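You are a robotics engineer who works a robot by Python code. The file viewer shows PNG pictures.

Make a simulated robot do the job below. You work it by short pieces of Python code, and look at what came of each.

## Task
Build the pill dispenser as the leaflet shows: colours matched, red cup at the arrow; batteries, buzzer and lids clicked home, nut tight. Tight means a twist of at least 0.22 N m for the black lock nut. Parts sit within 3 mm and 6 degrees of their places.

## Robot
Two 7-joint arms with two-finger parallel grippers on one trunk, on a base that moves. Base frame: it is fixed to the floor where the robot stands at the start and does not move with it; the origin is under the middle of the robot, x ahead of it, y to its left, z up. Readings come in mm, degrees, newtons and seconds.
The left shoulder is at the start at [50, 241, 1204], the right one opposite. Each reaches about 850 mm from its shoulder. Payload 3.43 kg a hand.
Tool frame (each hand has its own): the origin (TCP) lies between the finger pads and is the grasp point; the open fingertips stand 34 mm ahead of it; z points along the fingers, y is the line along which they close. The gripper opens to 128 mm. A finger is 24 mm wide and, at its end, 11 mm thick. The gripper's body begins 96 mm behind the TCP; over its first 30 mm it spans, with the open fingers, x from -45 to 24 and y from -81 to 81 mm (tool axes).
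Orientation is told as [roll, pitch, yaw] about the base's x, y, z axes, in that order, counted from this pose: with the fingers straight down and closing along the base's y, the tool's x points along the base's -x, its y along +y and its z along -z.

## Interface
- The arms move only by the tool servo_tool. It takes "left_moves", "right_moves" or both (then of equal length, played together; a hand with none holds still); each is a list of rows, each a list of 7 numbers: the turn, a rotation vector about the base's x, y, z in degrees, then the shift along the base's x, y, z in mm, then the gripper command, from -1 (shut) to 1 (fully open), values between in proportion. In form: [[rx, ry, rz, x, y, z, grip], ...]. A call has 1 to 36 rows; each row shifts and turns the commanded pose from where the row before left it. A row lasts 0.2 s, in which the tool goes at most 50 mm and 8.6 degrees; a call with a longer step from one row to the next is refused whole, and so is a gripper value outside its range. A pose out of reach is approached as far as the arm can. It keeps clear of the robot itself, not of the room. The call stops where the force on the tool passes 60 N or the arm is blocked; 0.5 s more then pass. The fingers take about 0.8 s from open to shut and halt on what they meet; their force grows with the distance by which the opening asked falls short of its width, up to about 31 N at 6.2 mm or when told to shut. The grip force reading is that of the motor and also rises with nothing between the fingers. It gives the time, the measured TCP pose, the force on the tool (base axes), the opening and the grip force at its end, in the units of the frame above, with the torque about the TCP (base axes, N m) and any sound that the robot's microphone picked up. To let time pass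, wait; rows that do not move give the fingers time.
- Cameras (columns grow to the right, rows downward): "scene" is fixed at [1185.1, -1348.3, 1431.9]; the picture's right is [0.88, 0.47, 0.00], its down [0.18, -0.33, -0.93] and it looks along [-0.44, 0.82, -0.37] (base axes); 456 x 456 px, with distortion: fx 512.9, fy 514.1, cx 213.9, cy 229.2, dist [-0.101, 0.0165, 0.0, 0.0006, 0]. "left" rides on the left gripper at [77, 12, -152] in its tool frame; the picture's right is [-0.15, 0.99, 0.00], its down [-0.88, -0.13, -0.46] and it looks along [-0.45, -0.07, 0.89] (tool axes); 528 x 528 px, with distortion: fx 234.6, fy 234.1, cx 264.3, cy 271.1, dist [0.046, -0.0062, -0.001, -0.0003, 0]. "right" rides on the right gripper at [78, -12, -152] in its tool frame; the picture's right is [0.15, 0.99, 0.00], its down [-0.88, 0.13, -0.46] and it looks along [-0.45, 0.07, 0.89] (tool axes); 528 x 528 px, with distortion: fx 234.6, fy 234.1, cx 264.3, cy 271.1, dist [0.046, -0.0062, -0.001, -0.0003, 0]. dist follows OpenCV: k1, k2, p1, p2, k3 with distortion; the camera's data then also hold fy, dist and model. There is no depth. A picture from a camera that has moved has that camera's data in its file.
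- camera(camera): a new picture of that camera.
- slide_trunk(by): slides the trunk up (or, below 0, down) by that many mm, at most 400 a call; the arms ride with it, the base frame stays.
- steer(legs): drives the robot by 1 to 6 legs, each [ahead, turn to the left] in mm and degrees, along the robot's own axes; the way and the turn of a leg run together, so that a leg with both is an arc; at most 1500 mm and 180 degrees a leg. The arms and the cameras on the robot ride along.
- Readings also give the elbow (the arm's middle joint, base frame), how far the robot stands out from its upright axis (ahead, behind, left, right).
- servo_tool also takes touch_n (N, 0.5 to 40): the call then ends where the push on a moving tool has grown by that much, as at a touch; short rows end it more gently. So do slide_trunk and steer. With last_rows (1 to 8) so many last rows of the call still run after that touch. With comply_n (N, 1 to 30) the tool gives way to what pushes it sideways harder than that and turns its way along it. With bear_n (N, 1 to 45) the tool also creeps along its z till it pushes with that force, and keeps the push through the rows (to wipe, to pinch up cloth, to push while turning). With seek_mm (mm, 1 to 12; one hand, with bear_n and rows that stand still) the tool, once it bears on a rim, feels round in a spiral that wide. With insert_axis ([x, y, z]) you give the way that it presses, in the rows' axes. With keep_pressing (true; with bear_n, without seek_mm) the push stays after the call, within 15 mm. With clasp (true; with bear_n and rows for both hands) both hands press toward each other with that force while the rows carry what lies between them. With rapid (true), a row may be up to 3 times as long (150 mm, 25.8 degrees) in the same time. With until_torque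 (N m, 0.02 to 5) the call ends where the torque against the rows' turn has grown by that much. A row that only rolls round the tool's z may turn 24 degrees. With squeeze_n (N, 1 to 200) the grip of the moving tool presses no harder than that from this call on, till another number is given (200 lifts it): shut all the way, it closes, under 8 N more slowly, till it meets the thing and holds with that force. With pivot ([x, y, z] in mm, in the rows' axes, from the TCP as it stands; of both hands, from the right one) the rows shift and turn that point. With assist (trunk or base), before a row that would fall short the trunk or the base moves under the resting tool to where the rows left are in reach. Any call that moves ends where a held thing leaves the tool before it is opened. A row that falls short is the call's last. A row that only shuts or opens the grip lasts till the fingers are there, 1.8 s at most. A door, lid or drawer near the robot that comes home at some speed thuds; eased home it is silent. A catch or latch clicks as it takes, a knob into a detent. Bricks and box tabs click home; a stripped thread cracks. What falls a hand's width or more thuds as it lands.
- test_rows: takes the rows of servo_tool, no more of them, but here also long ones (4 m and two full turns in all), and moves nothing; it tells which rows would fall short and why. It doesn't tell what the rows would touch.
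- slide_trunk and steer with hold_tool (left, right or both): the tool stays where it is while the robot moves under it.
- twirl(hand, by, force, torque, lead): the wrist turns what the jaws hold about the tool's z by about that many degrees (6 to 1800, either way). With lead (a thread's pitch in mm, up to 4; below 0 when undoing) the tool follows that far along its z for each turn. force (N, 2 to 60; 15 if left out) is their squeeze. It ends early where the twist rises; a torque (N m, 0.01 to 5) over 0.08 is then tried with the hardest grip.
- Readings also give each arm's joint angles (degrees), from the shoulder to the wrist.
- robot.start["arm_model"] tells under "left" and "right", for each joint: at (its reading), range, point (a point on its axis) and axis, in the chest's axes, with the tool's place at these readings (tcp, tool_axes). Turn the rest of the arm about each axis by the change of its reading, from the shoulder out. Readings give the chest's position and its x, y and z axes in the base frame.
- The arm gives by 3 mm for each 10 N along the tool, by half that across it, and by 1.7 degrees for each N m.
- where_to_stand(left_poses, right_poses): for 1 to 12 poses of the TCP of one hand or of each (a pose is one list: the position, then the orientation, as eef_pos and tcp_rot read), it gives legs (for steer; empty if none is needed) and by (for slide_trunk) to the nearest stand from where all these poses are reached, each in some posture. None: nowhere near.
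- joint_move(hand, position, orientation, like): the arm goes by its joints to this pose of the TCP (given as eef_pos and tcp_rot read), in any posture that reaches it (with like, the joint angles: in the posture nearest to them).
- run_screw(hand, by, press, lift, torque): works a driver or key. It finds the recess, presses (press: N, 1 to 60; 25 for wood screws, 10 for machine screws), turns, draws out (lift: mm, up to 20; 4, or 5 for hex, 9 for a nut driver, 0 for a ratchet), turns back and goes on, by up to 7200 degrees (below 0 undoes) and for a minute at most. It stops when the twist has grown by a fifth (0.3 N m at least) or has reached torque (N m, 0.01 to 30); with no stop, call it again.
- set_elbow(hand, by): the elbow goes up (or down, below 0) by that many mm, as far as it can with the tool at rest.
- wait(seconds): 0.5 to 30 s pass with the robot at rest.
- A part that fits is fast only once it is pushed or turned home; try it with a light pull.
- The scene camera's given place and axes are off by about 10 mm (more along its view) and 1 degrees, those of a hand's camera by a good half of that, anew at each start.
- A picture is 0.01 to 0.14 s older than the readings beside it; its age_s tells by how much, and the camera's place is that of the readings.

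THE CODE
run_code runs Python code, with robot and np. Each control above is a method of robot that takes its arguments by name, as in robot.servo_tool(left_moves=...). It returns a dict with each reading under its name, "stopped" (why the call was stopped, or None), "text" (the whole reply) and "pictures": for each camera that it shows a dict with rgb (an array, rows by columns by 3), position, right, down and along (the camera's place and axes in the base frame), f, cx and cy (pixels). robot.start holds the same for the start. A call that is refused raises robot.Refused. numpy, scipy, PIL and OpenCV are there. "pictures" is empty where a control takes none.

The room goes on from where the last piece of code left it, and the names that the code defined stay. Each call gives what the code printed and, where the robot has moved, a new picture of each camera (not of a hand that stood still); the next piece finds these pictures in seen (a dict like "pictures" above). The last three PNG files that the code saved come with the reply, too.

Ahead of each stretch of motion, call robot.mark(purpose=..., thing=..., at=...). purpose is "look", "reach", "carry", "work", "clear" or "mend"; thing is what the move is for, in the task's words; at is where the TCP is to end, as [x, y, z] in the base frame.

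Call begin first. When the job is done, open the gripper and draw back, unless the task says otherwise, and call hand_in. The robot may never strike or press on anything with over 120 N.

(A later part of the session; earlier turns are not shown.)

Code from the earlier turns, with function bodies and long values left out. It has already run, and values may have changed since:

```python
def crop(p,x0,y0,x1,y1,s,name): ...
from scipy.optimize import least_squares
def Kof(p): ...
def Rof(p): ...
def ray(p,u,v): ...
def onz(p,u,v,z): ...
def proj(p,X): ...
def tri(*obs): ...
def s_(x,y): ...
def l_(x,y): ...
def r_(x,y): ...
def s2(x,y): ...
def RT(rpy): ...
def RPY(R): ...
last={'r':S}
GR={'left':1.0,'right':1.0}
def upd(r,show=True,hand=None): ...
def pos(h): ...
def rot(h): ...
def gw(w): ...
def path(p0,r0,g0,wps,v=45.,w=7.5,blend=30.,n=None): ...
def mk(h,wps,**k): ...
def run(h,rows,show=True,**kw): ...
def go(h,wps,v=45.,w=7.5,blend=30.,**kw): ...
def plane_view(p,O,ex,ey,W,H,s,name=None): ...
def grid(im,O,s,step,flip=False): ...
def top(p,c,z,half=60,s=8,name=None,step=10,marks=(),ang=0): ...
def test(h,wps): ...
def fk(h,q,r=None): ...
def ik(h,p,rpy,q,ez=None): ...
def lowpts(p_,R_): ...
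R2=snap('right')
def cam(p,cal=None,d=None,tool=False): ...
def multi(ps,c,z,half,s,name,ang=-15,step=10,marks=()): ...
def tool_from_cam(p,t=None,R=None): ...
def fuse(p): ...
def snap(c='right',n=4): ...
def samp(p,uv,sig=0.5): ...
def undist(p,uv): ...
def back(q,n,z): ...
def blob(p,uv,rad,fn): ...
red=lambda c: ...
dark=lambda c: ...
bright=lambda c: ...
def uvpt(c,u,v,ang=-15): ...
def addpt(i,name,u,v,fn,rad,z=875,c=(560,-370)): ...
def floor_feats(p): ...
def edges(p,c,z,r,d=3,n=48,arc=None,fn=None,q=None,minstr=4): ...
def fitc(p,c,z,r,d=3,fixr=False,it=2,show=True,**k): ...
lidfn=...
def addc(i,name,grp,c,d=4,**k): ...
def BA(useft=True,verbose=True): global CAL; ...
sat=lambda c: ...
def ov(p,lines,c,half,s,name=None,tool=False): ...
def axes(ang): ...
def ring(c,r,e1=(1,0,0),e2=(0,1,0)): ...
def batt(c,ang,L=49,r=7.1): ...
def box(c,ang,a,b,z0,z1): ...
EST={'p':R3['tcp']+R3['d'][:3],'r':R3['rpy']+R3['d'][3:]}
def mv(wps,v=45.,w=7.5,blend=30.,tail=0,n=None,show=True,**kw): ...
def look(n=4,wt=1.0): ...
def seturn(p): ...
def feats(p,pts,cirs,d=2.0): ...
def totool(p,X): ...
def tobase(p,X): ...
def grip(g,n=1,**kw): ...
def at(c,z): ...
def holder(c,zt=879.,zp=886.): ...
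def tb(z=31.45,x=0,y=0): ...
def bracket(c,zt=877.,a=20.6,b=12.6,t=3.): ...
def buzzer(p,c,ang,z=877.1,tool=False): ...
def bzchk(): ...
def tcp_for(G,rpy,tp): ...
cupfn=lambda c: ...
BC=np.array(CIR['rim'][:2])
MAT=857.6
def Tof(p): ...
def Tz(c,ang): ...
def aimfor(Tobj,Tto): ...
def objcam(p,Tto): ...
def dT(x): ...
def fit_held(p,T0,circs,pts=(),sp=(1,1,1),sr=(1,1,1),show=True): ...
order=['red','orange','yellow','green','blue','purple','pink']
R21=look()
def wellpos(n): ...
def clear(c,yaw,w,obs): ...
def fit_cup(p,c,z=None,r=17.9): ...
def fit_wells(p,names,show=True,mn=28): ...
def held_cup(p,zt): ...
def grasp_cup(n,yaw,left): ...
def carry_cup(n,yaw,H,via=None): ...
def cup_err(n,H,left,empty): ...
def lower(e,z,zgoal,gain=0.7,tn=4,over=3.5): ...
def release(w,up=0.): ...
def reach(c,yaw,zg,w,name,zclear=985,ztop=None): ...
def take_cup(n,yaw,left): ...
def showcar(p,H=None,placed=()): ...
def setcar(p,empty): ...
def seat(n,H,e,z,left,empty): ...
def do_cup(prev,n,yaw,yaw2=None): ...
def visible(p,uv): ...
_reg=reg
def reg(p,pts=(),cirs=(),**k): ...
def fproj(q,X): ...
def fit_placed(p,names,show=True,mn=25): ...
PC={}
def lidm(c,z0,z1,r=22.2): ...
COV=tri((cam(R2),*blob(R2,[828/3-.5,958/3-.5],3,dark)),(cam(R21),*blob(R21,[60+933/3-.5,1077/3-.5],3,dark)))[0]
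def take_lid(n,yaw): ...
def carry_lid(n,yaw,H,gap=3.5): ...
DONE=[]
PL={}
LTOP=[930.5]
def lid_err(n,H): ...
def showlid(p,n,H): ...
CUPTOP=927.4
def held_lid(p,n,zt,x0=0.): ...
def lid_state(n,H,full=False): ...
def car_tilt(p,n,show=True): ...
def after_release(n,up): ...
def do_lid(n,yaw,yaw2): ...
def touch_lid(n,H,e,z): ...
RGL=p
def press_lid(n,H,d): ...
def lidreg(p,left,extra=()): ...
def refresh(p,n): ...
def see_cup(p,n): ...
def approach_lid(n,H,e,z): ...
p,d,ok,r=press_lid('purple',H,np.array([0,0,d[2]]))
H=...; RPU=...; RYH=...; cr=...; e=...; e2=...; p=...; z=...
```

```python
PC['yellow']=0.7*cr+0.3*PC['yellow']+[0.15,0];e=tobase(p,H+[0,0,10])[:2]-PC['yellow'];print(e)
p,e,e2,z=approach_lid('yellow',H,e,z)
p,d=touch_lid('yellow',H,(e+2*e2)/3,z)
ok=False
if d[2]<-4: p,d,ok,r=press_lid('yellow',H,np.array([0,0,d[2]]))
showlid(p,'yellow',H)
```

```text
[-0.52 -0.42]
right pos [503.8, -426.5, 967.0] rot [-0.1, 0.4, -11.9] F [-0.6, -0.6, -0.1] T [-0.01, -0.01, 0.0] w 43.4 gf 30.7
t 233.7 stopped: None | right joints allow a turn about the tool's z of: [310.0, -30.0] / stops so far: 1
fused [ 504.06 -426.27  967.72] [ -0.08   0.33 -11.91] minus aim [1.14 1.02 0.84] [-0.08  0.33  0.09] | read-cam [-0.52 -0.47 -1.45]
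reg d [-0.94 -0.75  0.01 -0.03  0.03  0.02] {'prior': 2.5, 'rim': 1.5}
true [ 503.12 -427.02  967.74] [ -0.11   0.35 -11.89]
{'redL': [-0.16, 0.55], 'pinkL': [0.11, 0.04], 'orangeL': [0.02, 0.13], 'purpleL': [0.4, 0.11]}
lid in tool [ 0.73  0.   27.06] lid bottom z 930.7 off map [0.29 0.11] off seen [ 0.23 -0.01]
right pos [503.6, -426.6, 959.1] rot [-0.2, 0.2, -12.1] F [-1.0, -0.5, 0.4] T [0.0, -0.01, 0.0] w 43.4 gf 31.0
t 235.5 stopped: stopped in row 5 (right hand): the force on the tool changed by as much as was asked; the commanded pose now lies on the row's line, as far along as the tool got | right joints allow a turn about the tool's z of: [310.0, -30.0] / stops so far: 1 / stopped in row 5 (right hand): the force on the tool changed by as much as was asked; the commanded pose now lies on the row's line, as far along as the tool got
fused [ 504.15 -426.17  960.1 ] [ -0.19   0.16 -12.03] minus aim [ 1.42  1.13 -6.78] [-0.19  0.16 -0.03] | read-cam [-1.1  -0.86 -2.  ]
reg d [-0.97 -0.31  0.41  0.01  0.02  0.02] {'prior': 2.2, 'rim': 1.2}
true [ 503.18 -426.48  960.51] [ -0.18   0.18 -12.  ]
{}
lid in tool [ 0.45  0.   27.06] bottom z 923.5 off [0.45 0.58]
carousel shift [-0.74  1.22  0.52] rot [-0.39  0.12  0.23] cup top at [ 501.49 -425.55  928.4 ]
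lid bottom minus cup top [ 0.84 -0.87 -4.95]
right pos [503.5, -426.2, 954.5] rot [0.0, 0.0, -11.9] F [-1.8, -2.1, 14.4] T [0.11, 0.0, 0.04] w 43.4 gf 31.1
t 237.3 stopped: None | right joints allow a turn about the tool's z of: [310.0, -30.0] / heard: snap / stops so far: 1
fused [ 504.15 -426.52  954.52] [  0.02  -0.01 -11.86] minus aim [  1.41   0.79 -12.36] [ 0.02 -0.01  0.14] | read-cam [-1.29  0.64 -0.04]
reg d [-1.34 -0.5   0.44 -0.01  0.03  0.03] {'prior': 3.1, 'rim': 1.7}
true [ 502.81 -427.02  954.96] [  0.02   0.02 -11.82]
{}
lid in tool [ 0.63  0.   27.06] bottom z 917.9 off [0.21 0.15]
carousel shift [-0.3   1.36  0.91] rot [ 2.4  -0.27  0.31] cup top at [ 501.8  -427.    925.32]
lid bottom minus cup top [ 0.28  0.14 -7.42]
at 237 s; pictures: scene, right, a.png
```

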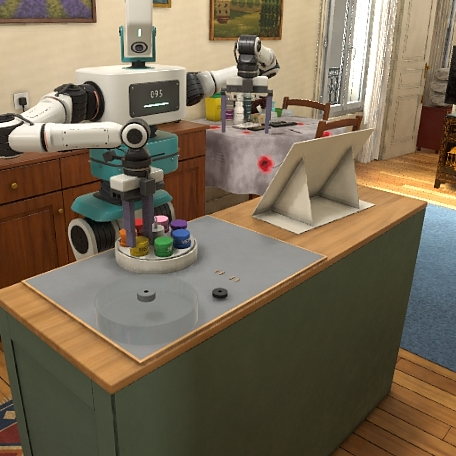

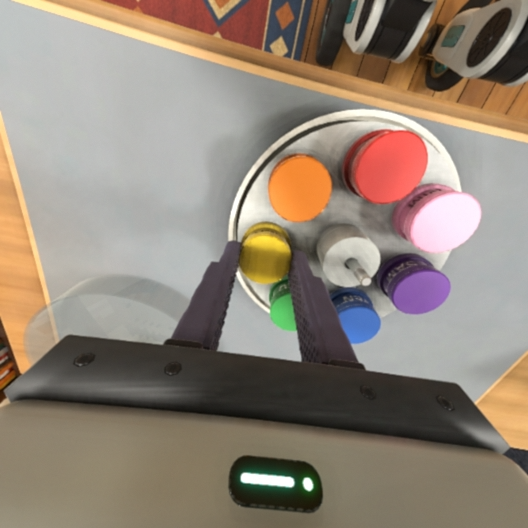

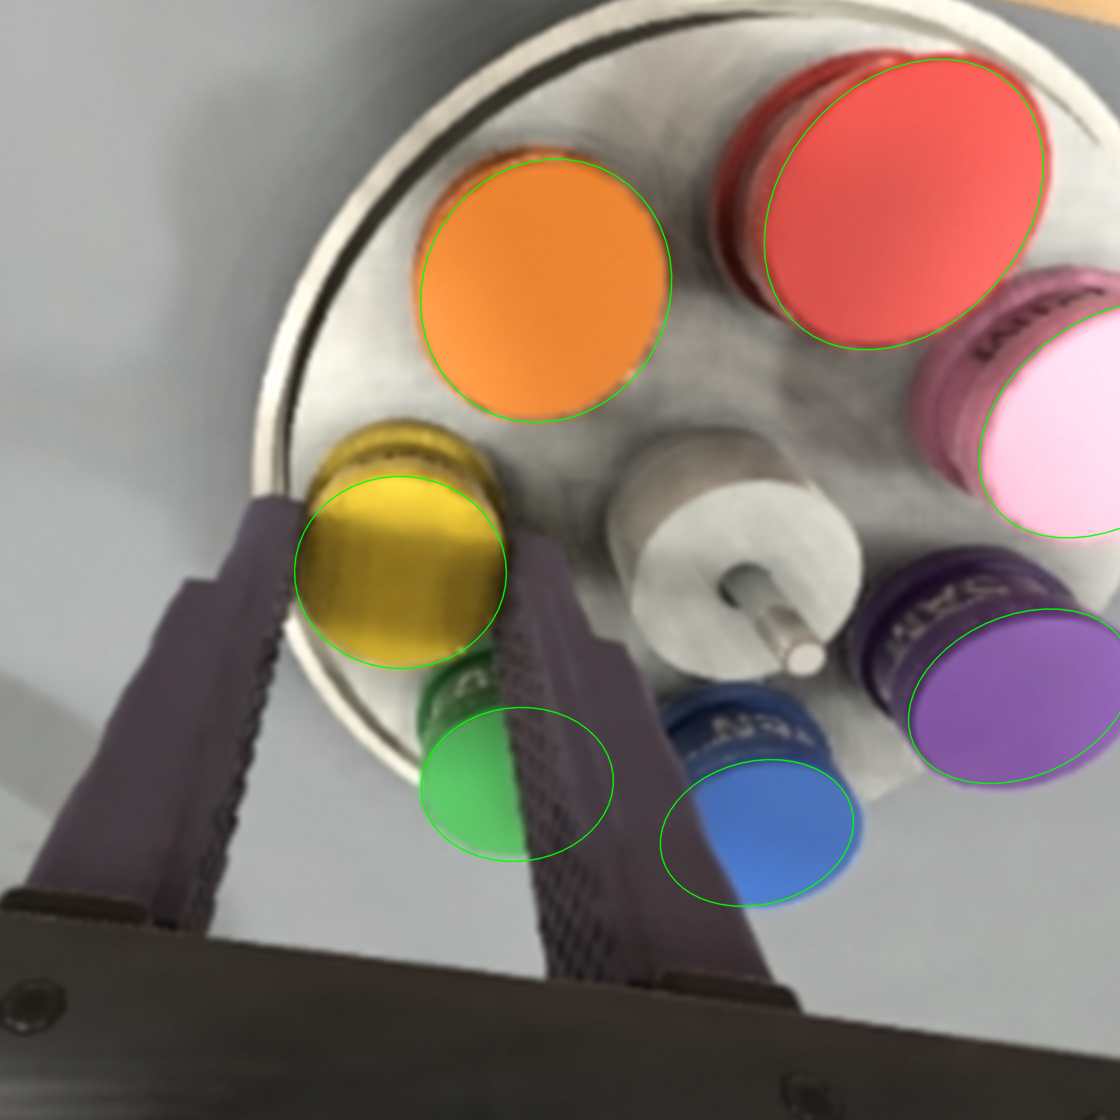

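```python
p=after_release('yellow',7.5);EST['p'][2]-=0.4;RYR=p
for m in order:
    obs=[]
    for q_ in (RPU,RYH) if m not in('yellow',) else ():
        q_['dil']=5;f=fitc(q_,PL[m],930.7,22.3,3,fn=lidfn[m],fixr=True,show=False)
        if f and len(f[2])>18: obs.append((cam(q_),undist(q_,f[2])))
    if len(obs)>1:
        s=least_squares(lambda x:np.concatenate([np.hypot(*(back(q,nn,x[2])[:,:2]-x[:2]).T)-22.3 for q,nn in obs]),np.r_[PL[m],930.7],loss='cauchy',f_scale=.3)
        print(m,'top',s.x,'radius from centre %.1f'%np.linalg.norm(s.x[:2]-BC),'azimuth %.1f'%np.degrees(np.arctan2(*(s.x[:2]-BC)[::-1])))
SC2=snap('scene',8)
crop(SC2,100,200,215,290,10,'a.png')
ov(RYR,[],at(BC,920),135,5,'b.png');
```

```text
right pos [502.2, -427.1, 956.0] rot [0.0, 0.1, -12.0] F [0.3, 0.3, -0.2] T [0.04, -0.01, 0.02] w 52.3 gf 0.1
t 238.6 stopped: None | right joints allow a turn about the tool's z of: [310.0, -30.0] / stops so far: 1
fused [ 502.84 -427.18  956.77] [  0.02   0.08 -11.99] minus aim [  0.11   0.12 -10.11] [0.02 0.08 0.01] | read-cam [-1.29  0.17 -1.54]
reg d [-0.97 -0.05  0.11  0.    0.02  0.02] {'prior': 2.0, 'rim': 1.1}
true [ 501.87 -427.23  956.88] [  0.02   0.1  -11.97]
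carousel shift [-0.57  1.38  0.28] rot [-0.24 -0.1   0.14] cup top at [ 501.41 -425.49  927.98]
moved {}
c [ 500.78 -425.11] r 22.24 n 38 med 0.44
lid minus cup [-0.63  0.38]
red top [ 436.61 -338.68  930.68] radius from centre 69.0 azimuth 165.0
orange top [ 447.23 -398.35  930.96] radius from centre 69.9 azimuth -143.3
green top [ 556.14 -402.08  932.15] radius from centre 69.8 azimuth -40.7
blue top [ 571.98 -345.23  931.35] radius from centre 69.7 azimuth 9.4
purple top [ 536.54 -294.6   930.58] radius from centre 70.4 azimuth 61.7
pink top [ 475.76 -293.51  930.74] radius from centre 68.8 azimuth 113.5
at 239 s; pictures: scene, right, a.png, b.png
```

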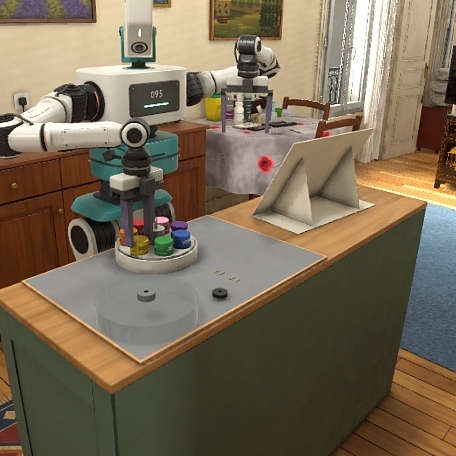

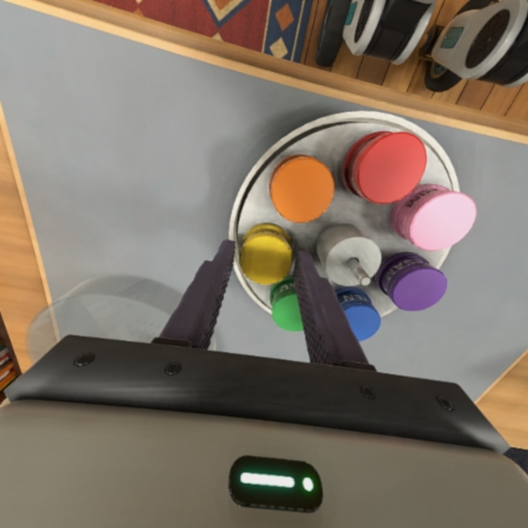

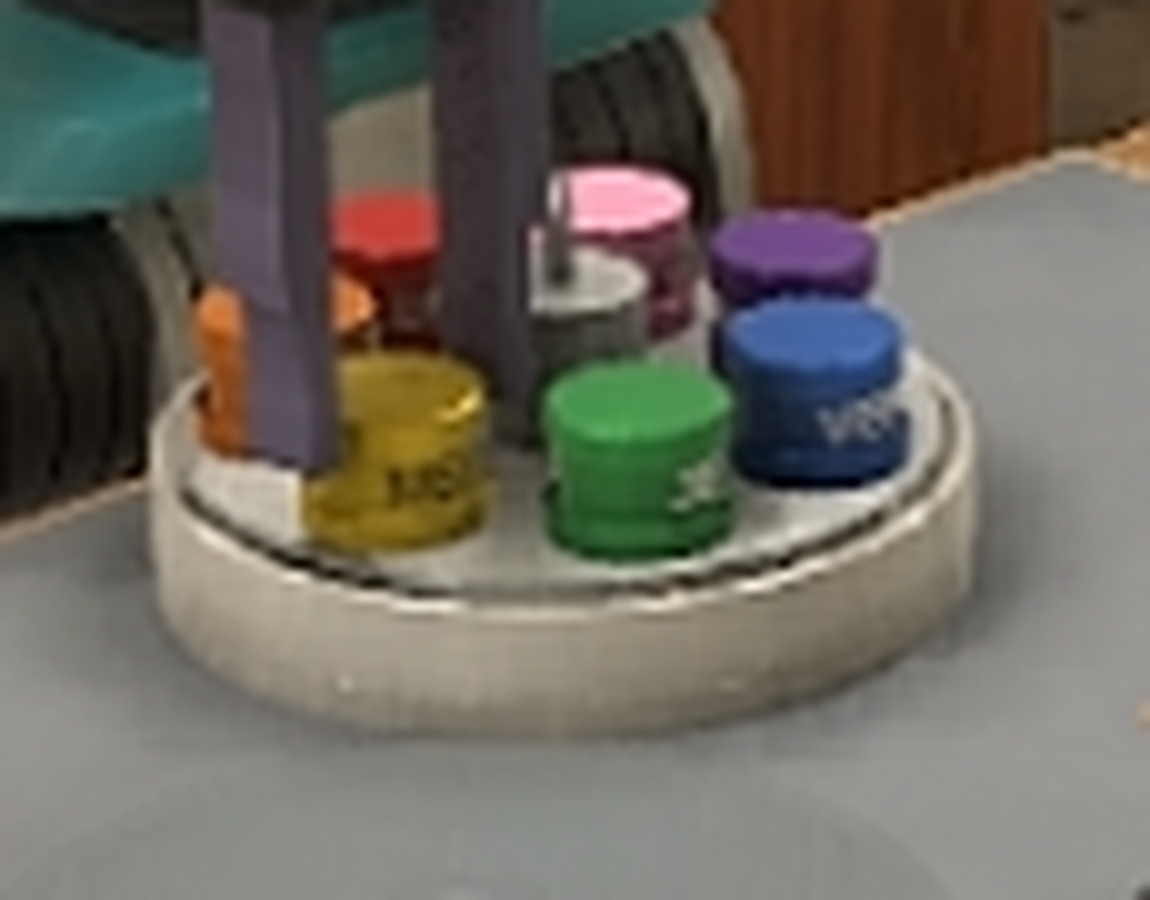

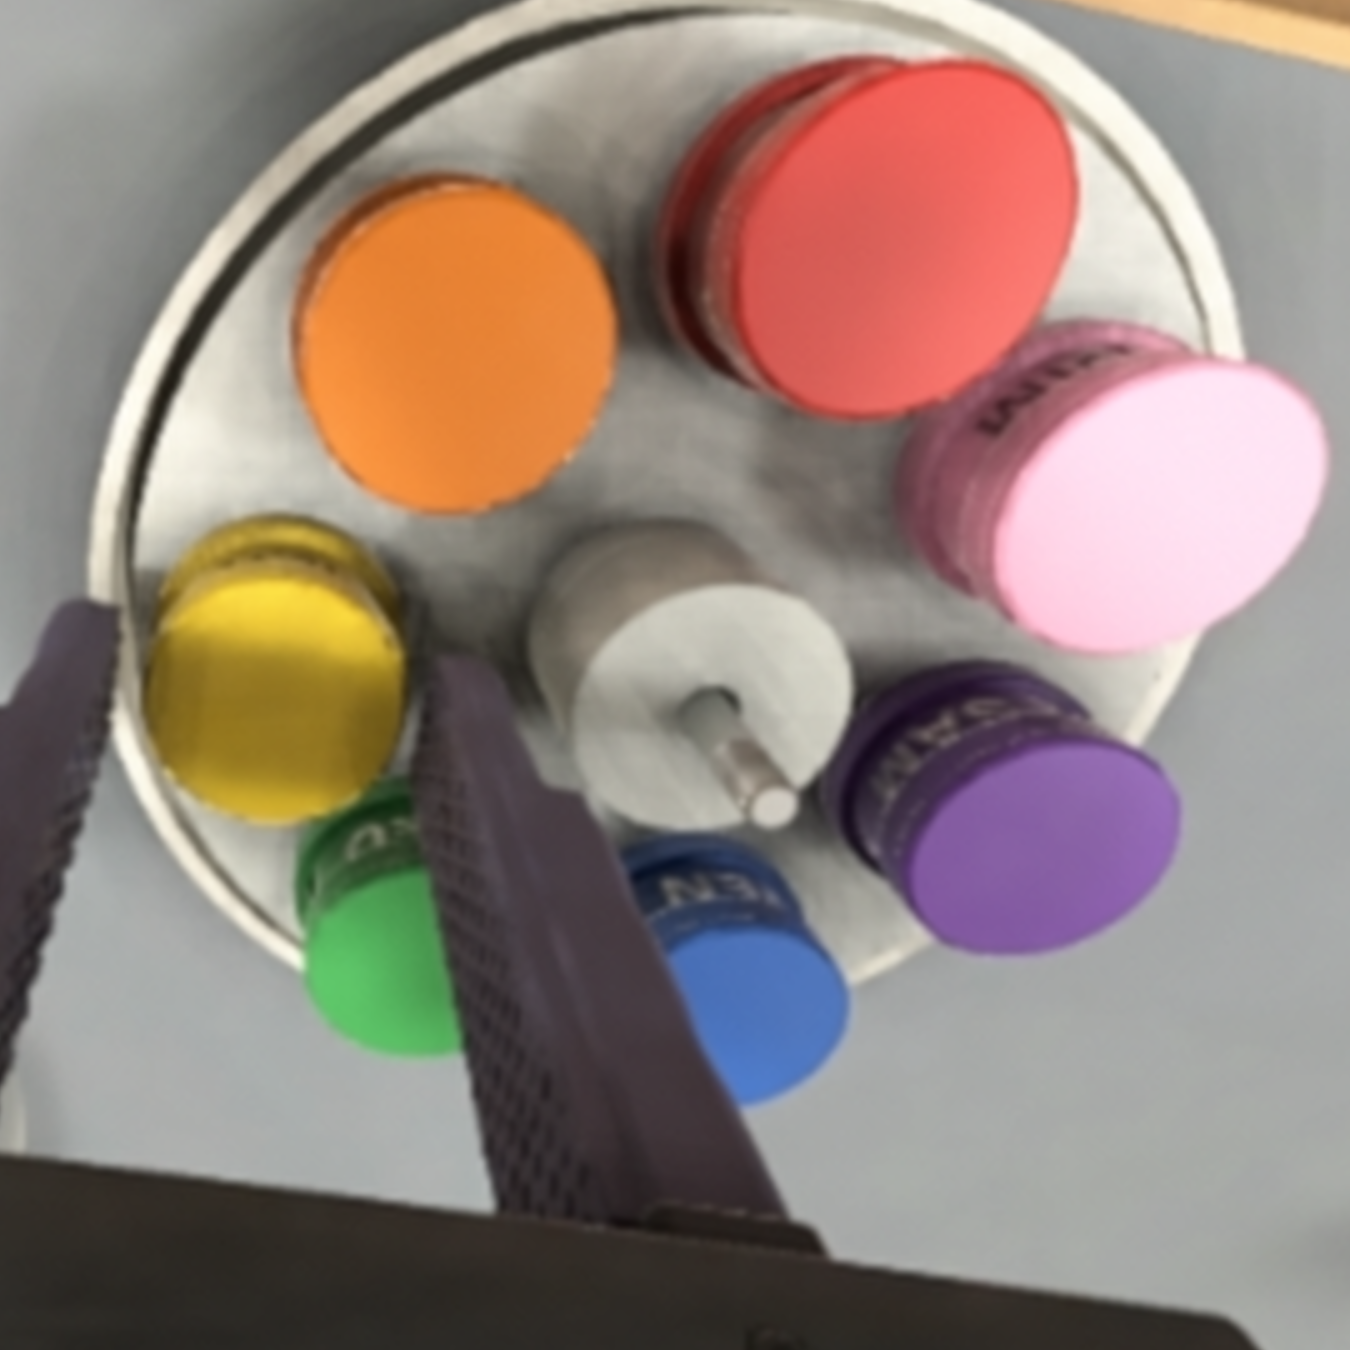

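```python
uvh=blob(RGL,fproj(cam(RGL),COV)[0],4,dark)
print(tri((cam(R2),*blob(R2,[828/3-.5,958/3-.5],3,dark)),(cam(R21),*blob(R21,[60+933/3-.5,1077/3-.5],3,dark)),(cam(RGL),*uvh)))
test('right',[(at(EST['p'],990),[0,0,-12]),(at(COV,990),[0,0,-30]),(at(COV,938),[0,0,-30]),(at(COV,1000),[0,0,-30]),(at((COV[:2]+BC)/2,1062),[0,0,-30]),(at(BC,1062),[0,0,-30])])
robot.mark(purpose='reach',thing='cover',at=at(COV,938.5).tolist())
yawc=-30
mv([(at(EST['p'],992),None,None),(at(0.75*COV[:2]+0.25*EST['p'][:2],992),[0,0,yawc],gw(48)),(at(COV,975),None,None),(at(COV,957),None,None)],v=34,blend=14,tail=2)
RC=look();reg(RC,[],[])
hc=back(cam(RC),undist(RC,blob(RC,fproj(cam(RC),COV)[0],7,dark)),915.8)[0];print(hc)
ov(RC,[ring(hc,18),ring(hc-[0,0,14],18),ring(hc,4),ring(at(hc,MAT),106),ring(at(hc,901.8),106)],hc,140,5,'a.png');ov(RC,[ring(hc,18),ring(hc-[0,0,14],18),ring(hc,4)],hc,36,12,'b.png');
```

```text
(array([ 650.05, -612.11,  915.63]), [0.2, 0.2, 0.4])
(array([ 503.22, -356.56, 1062.  ]), [0, 0, -30]) every row is in reach
right pos [652.0, -611.8, 957.3] rot [-0.1, 0.2, -29.7] F [-0.5, -0.4, -0.5] T [0.02, -0.06, 0.0] w 49.3 gf 0.1
t 241.3 stopped: None | right joints allow a turn about the tool's z of: [340.0, 0.0] / stops so far: 1
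fused [ 651.75 -612.03  958.32] [ -0.11   0.12 -29.65] minus aim [ 1.97 -0.15  1.32] [-0.11  0.12  0.35] | read-cam [ 0.5   0.46 -2.03]
reg d [0. 0. 0. 0. 0. 0.] {'prior': 0.0}
true [ 651.75 -612.03  958.32] [ -0.11   0.12 -29.65]
[ 652.85 -611.87  915.8 ]
at 241 s; pictures: scene, right, a.png, b.png
```

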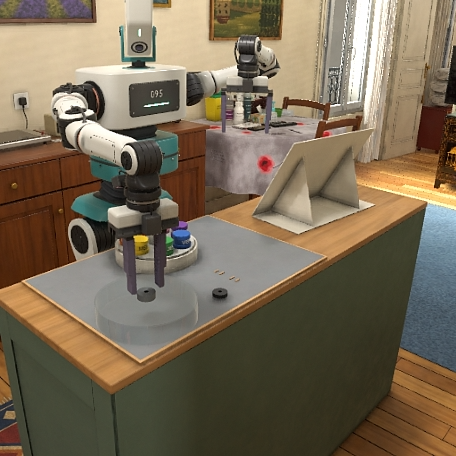

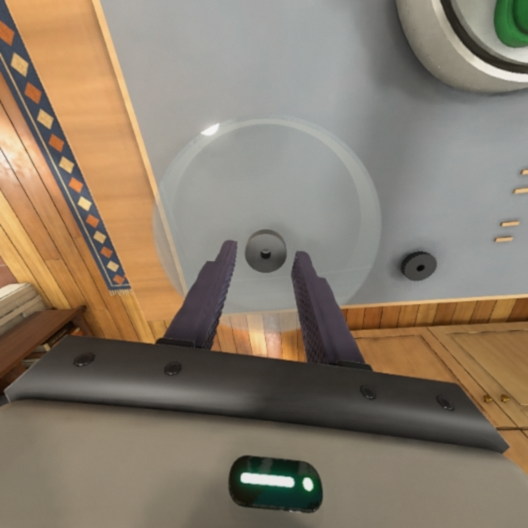

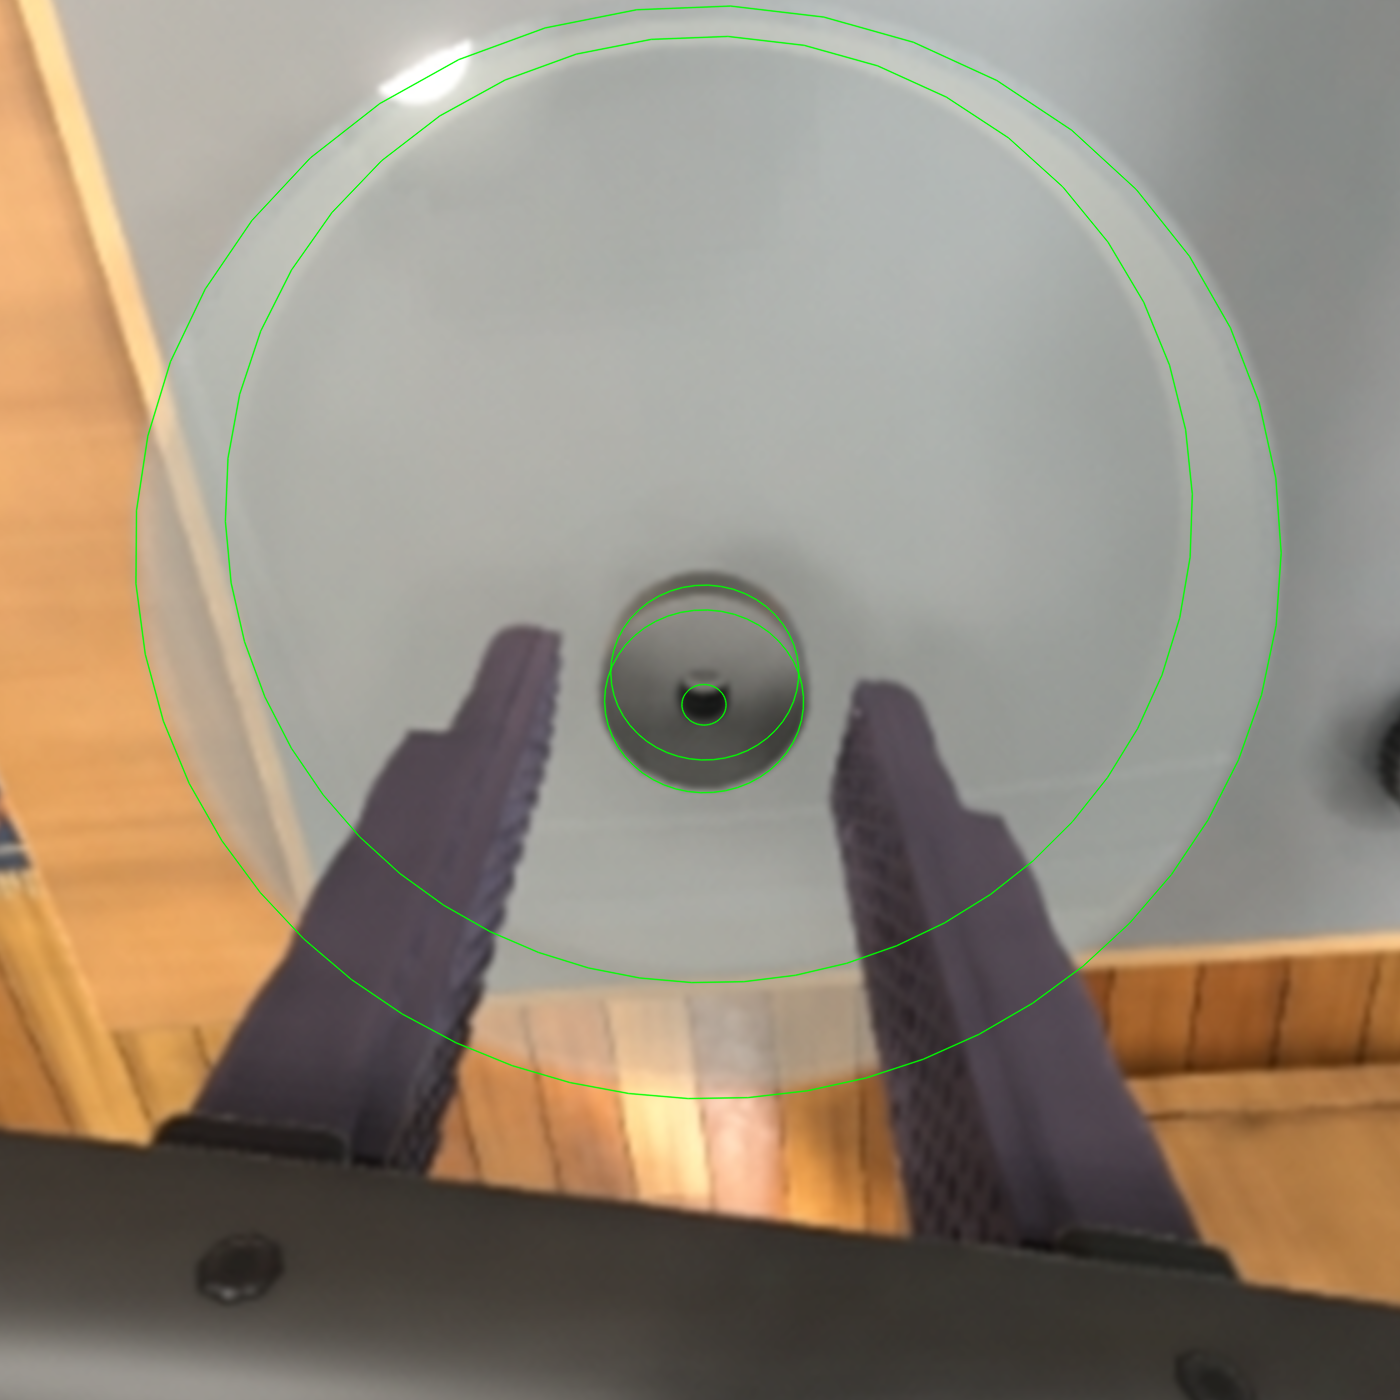

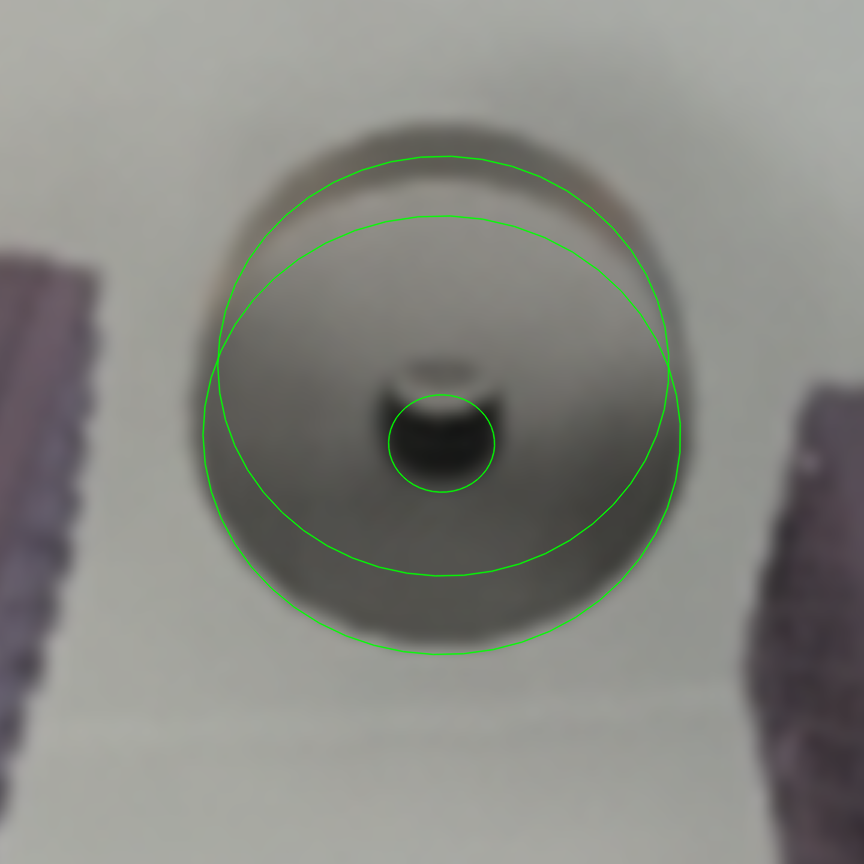

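```python
import inspect
print(EST, GR)
from PIL import Image
s=robot.camera(camera='scene')['pictures']['scene']
Image.fromarray(s['rgb']).resize((912,912),Image.LANCZOS).save('/tmp/s.png')
r=robot.camera(camera='right')
Image.fromarray(r['pictures']['right']['rgb']).resize((1056,1056),Image.LANCZOS).save('/tmp/r.png')
print(r['text'])
```

```text
{'p': array([ 649.79, -611.88,  957.  ]), 'r': array([  0.,   0., -30.])} {'left': 1.0, 'right': -0.25}
taken
at 241 s; pictures: s.png, r.png
```

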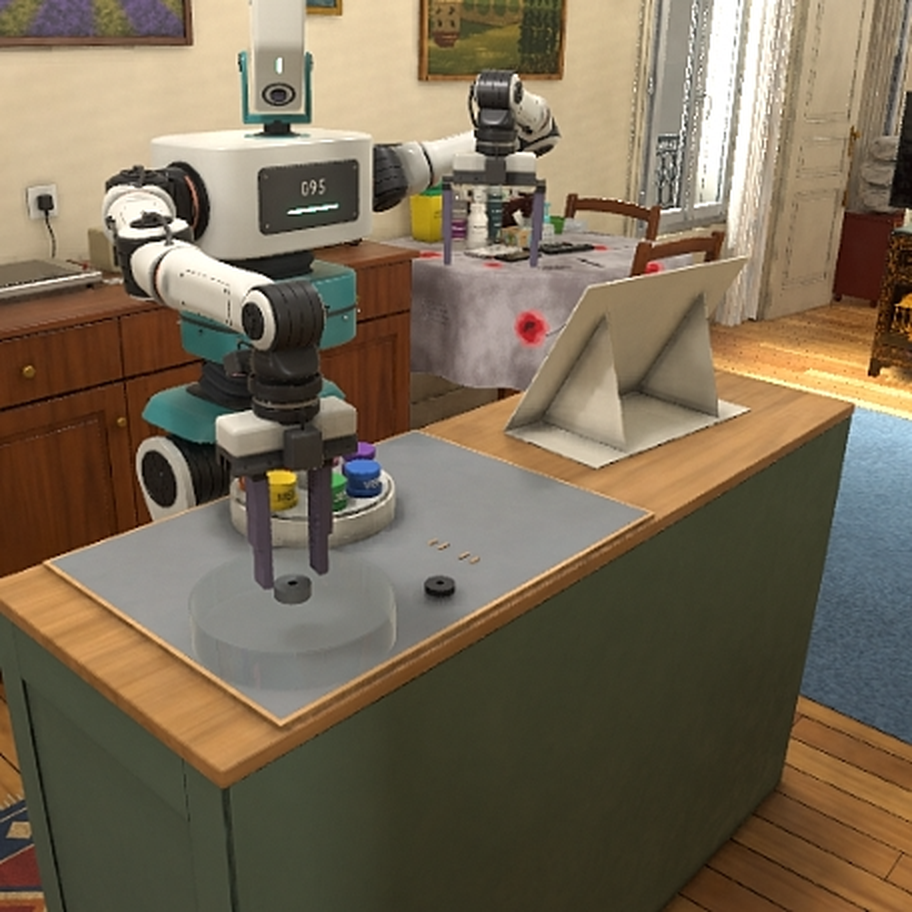

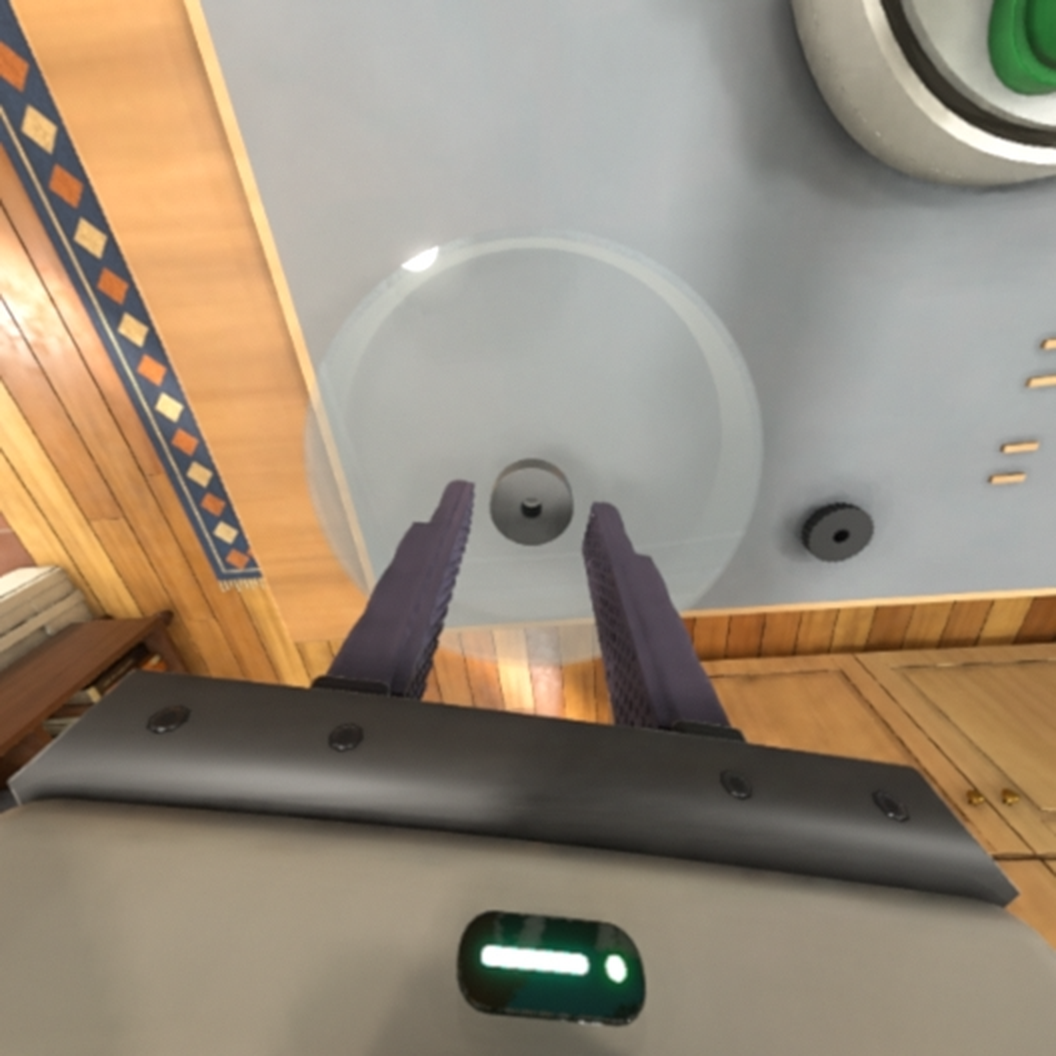

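```python
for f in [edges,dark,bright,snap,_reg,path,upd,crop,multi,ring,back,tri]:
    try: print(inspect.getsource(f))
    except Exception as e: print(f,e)
p=look(8);RC2=p
c=np.array([651.4,-611.0])
ov(p,[ring(c,915.7,19),ring(c,901.8,19),ring(c,915.7,4.75)] if ring.__code__.co_argcount>=3 else [],at(c,912),36,12,'/tmp/a.png')
ov(p,[],at(c,912),36,12,'/tmp/b.png')
print(totool(p,at(c,915.7)))
```

```text
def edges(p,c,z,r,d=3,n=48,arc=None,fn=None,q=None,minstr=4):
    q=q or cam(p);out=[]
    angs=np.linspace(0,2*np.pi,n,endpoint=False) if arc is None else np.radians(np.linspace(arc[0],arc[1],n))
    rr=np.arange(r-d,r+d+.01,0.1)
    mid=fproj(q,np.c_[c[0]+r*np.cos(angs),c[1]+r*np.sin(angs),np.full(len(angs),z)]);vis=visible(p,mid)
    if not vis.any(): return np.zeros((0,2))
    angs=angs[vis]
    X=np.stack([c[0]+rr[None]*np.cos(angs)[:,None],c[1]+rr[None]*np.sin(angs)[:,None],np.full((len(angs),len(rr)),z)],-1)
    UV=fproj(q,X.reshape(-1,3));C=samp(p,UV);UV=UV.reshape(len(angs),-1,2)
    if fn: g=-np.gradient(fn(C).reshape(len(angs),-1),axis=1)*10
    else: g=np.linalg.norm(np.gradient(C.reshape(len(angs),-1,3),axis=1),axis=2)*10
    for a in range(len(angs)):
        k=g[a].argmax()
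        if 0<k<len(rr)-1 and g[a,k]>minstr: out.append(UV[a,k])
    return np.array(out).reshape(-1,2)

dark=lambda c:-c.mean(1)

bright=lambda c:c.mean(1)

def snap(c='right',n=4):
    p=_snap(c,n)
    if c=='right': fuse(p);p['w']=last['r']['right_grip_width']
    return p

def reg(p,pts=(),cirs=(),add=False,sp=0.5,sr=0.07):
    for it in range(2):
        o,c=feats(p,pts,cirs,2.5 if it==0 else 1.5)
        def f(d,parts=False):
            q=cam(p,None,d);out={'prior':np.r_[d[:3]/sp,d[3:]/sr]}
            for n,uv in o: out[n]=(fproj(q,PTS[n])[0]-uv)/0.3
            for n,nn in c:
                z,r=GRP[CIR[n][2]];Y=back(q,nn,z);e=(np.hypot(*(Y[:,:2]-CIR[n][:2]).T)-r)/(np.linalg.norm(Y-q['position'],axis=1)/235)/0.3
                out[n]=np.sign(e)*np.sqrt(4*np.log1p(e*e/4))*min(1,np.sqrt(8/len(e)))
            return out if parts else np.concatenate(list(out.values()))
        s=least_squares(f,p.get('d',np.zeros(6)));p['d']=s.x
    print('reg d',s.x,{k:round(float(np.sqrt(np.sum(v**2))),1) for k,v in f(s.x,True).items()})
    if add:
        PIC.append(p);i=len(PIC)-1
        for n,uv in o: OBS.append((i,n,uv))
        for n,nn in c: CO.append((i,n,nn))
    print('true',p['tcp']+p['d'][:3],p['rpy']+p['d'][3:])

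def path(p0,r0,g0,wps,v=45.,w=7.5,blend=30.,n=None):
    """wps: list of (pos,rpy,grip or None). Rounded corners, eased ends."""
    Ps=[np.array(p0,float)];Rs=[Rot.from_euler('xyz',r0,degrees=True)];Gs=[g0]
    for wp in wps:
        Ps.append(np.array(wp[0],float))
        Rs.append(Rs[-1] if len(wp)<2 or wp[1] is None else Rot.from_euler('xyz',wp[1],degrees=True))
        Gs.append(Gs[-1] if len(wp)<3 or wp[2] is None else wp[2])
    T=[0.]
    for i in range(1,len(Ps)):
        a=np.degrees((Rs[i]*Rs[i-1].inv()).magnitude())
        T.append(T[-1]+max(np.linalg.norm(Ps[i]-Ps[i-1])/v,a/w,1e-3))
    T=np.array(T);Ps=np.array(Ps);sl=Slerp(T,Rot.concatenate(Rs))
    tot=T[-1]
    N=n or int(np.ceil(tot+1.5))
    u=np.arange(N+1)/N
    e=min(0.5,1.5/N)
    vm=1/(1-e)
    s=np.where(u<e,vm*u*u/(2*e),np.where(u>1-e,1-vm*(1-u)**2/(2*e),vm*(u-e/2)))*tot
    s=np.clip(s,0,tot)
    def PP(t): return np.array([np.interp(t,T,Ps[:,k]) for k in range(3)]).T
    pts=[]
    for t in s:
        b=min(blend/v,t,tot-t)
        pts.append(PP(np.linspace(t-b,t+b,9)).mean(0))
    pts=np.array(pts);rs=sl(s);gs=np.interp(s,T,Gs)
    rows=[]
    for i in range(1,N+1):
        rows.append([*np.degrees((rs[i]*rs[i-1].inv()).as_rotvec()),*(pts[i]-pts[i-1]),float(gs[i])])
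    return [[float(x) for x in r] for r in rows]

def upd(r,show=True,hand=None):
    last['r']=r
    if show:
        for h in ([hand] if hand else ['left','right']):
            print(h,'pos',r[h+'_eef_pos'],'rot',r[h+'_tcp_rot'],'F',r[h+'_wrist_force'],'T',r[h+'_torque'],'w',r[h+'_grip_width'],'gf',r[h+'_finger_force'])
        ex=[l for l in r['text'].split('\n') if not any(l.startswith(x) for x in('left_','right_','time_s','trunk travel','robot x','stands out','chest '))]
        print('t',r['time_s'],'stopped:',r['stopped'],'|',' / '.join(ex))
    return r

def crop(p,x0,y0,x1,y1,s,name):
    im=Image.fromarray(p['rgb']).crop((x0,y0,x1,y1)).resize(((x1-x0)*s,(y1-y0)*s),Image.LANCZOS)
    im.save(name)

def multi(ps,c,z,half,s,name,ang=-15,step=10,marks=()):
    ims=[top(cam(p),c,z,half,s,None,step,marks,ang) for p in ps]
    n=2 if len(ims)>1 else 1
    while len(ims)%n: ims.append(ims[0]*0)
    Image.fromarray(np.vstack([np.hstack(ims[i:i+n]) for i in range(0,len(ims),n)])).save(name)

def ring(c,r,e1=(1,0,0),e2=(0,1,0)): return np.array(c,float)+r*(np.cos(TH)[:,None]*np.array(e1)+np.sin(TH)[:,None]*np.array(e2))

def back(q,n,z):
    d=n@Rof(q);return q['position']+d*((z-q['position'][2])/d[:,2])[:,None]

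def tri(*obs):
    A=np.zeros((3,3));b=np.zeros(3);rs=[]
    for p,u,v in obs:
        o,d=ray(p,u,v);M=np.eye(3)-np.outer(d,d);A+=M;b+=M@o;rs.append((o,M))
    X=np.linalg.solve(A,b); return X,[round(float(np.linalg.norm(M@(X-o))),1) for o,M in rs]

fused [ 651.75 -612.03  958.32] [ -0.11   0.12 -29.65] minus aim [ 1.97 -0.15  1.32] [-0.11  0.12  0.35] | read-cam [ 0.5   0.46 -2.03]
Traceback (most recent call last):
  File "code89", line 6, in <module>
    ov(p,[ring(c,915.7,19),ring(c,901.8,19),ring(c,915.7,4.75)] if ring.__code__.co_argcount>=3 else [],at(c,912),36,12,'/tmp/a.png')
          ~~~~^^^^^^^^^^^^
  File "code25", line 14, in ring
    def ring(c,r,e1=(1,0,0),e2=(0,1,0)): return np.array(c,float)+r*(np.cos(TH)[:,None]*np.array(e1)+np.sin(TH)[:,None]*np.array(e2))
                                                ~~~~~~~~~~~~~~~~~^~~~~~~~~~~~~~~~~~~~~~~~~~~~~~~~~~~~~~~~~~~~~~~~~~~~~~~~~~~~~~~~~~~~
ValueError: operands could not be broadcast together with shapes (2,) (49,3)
at 241 s; pictures: none, as the robot has not moved
```

```python
c=np.array([651.4,-611.0])
a=ov(p,[ring(at(c,915.7),19),ring(at(c,901.8),19),ring(at(c,915.7),4.75)],at(c,912),36,12)
b=ov(p,[],at(c,912),36,12)
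Image.fromarray(np.hstack([a,b])).save('/tmp/a.png')
print(totool(p,at(c,915.7)))
```

```text
[ 0.73  0.8  42.62]
at 241 s; pictures: a.png
```

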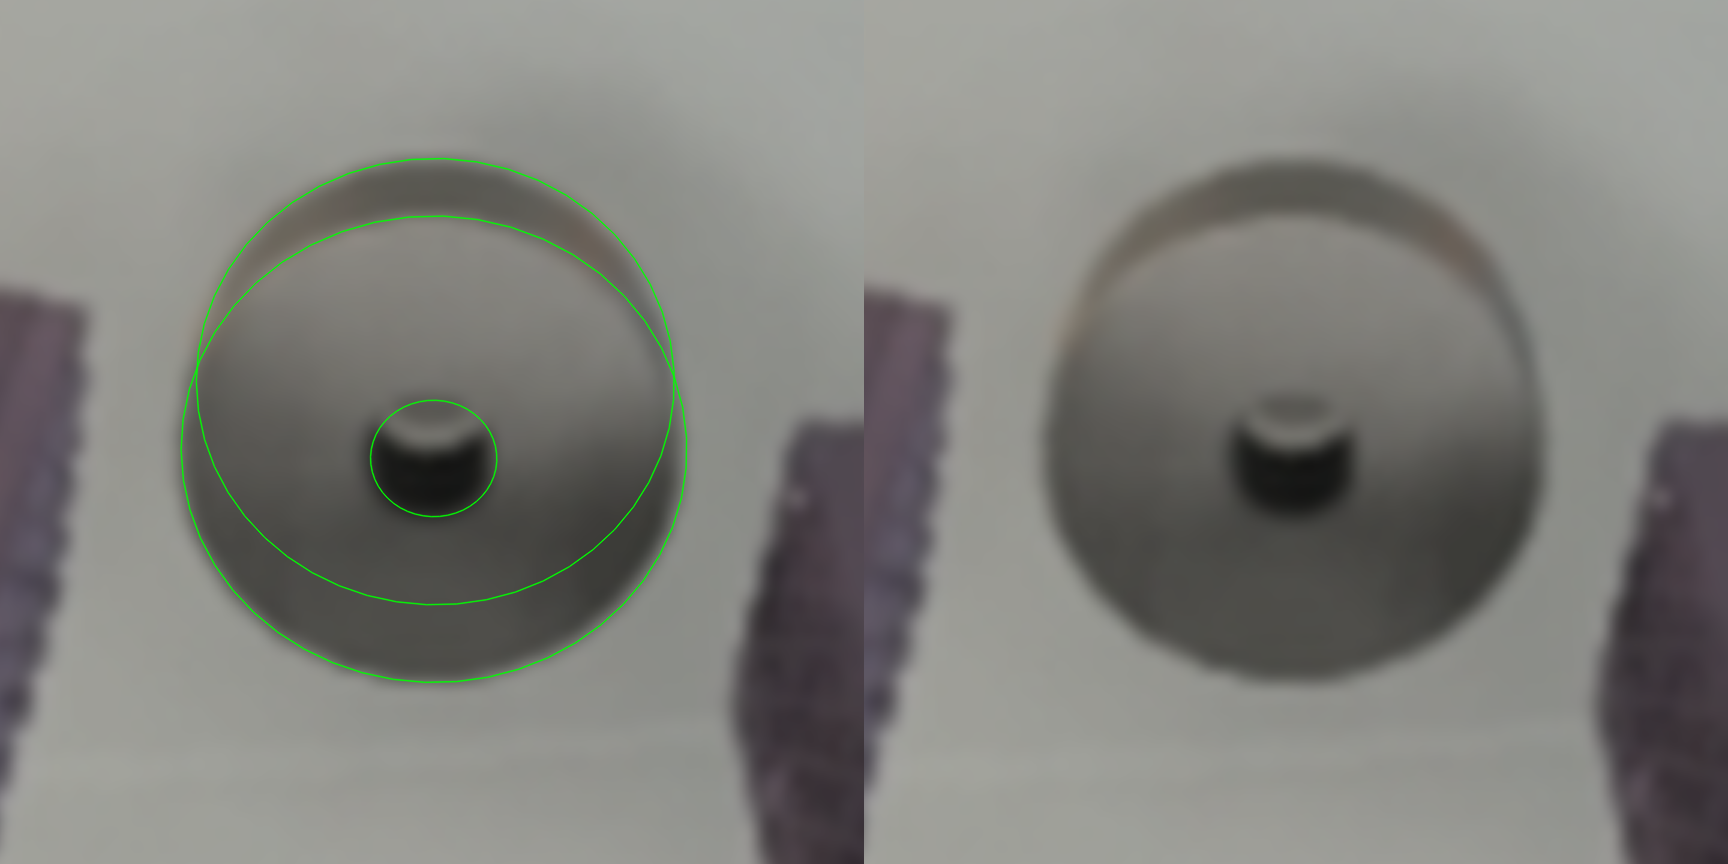

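```python
e=c-p['tcp'][:2];print(e)
tgt=np.r_[EST['p'][:2]+0.8*e+np.array([0.4,0]),938.0]
robot.mark(purpose='reach',thing='clear cover',at=[float(x) for x in tgt])
r=mv([(tgt,(0,0,-33),None)],v=8,tail=1,touch_n=4)
p=look()
print(totool(p,at(c,915.7)))
ov(p,[ring(at(c,915.7),19),ring(at(c,901.8),19),ring(at(c,915.7),4.75)],at(c,912),45,10,'/tmp/a.png');
```

```text
[-0.35  1.03]
right pos [652.1, -611.4, 938.3] rot [-0.2, 0.0, -32.8] F [0.1, 0.0, 0.6] T [-0.01, 0.02, -0.01] w 49.3 gf 0.1
t 242.6 stopped: None | right joints allow a turn about the tool's z of: [340.0, 0.0] / stops so far: 1
fused [ 652.01 -612.03  938.41] [ -0.13   0.03 -32.8 ] minus aim [ 2.1  -0.98  0.41] [-0.13  0.03  0.2 ] | read-cam [ 0.19  1.27 -0.22]
[ 1.06  0.59 22.71]
at 243 s; pictures: scene, right, a.png
```

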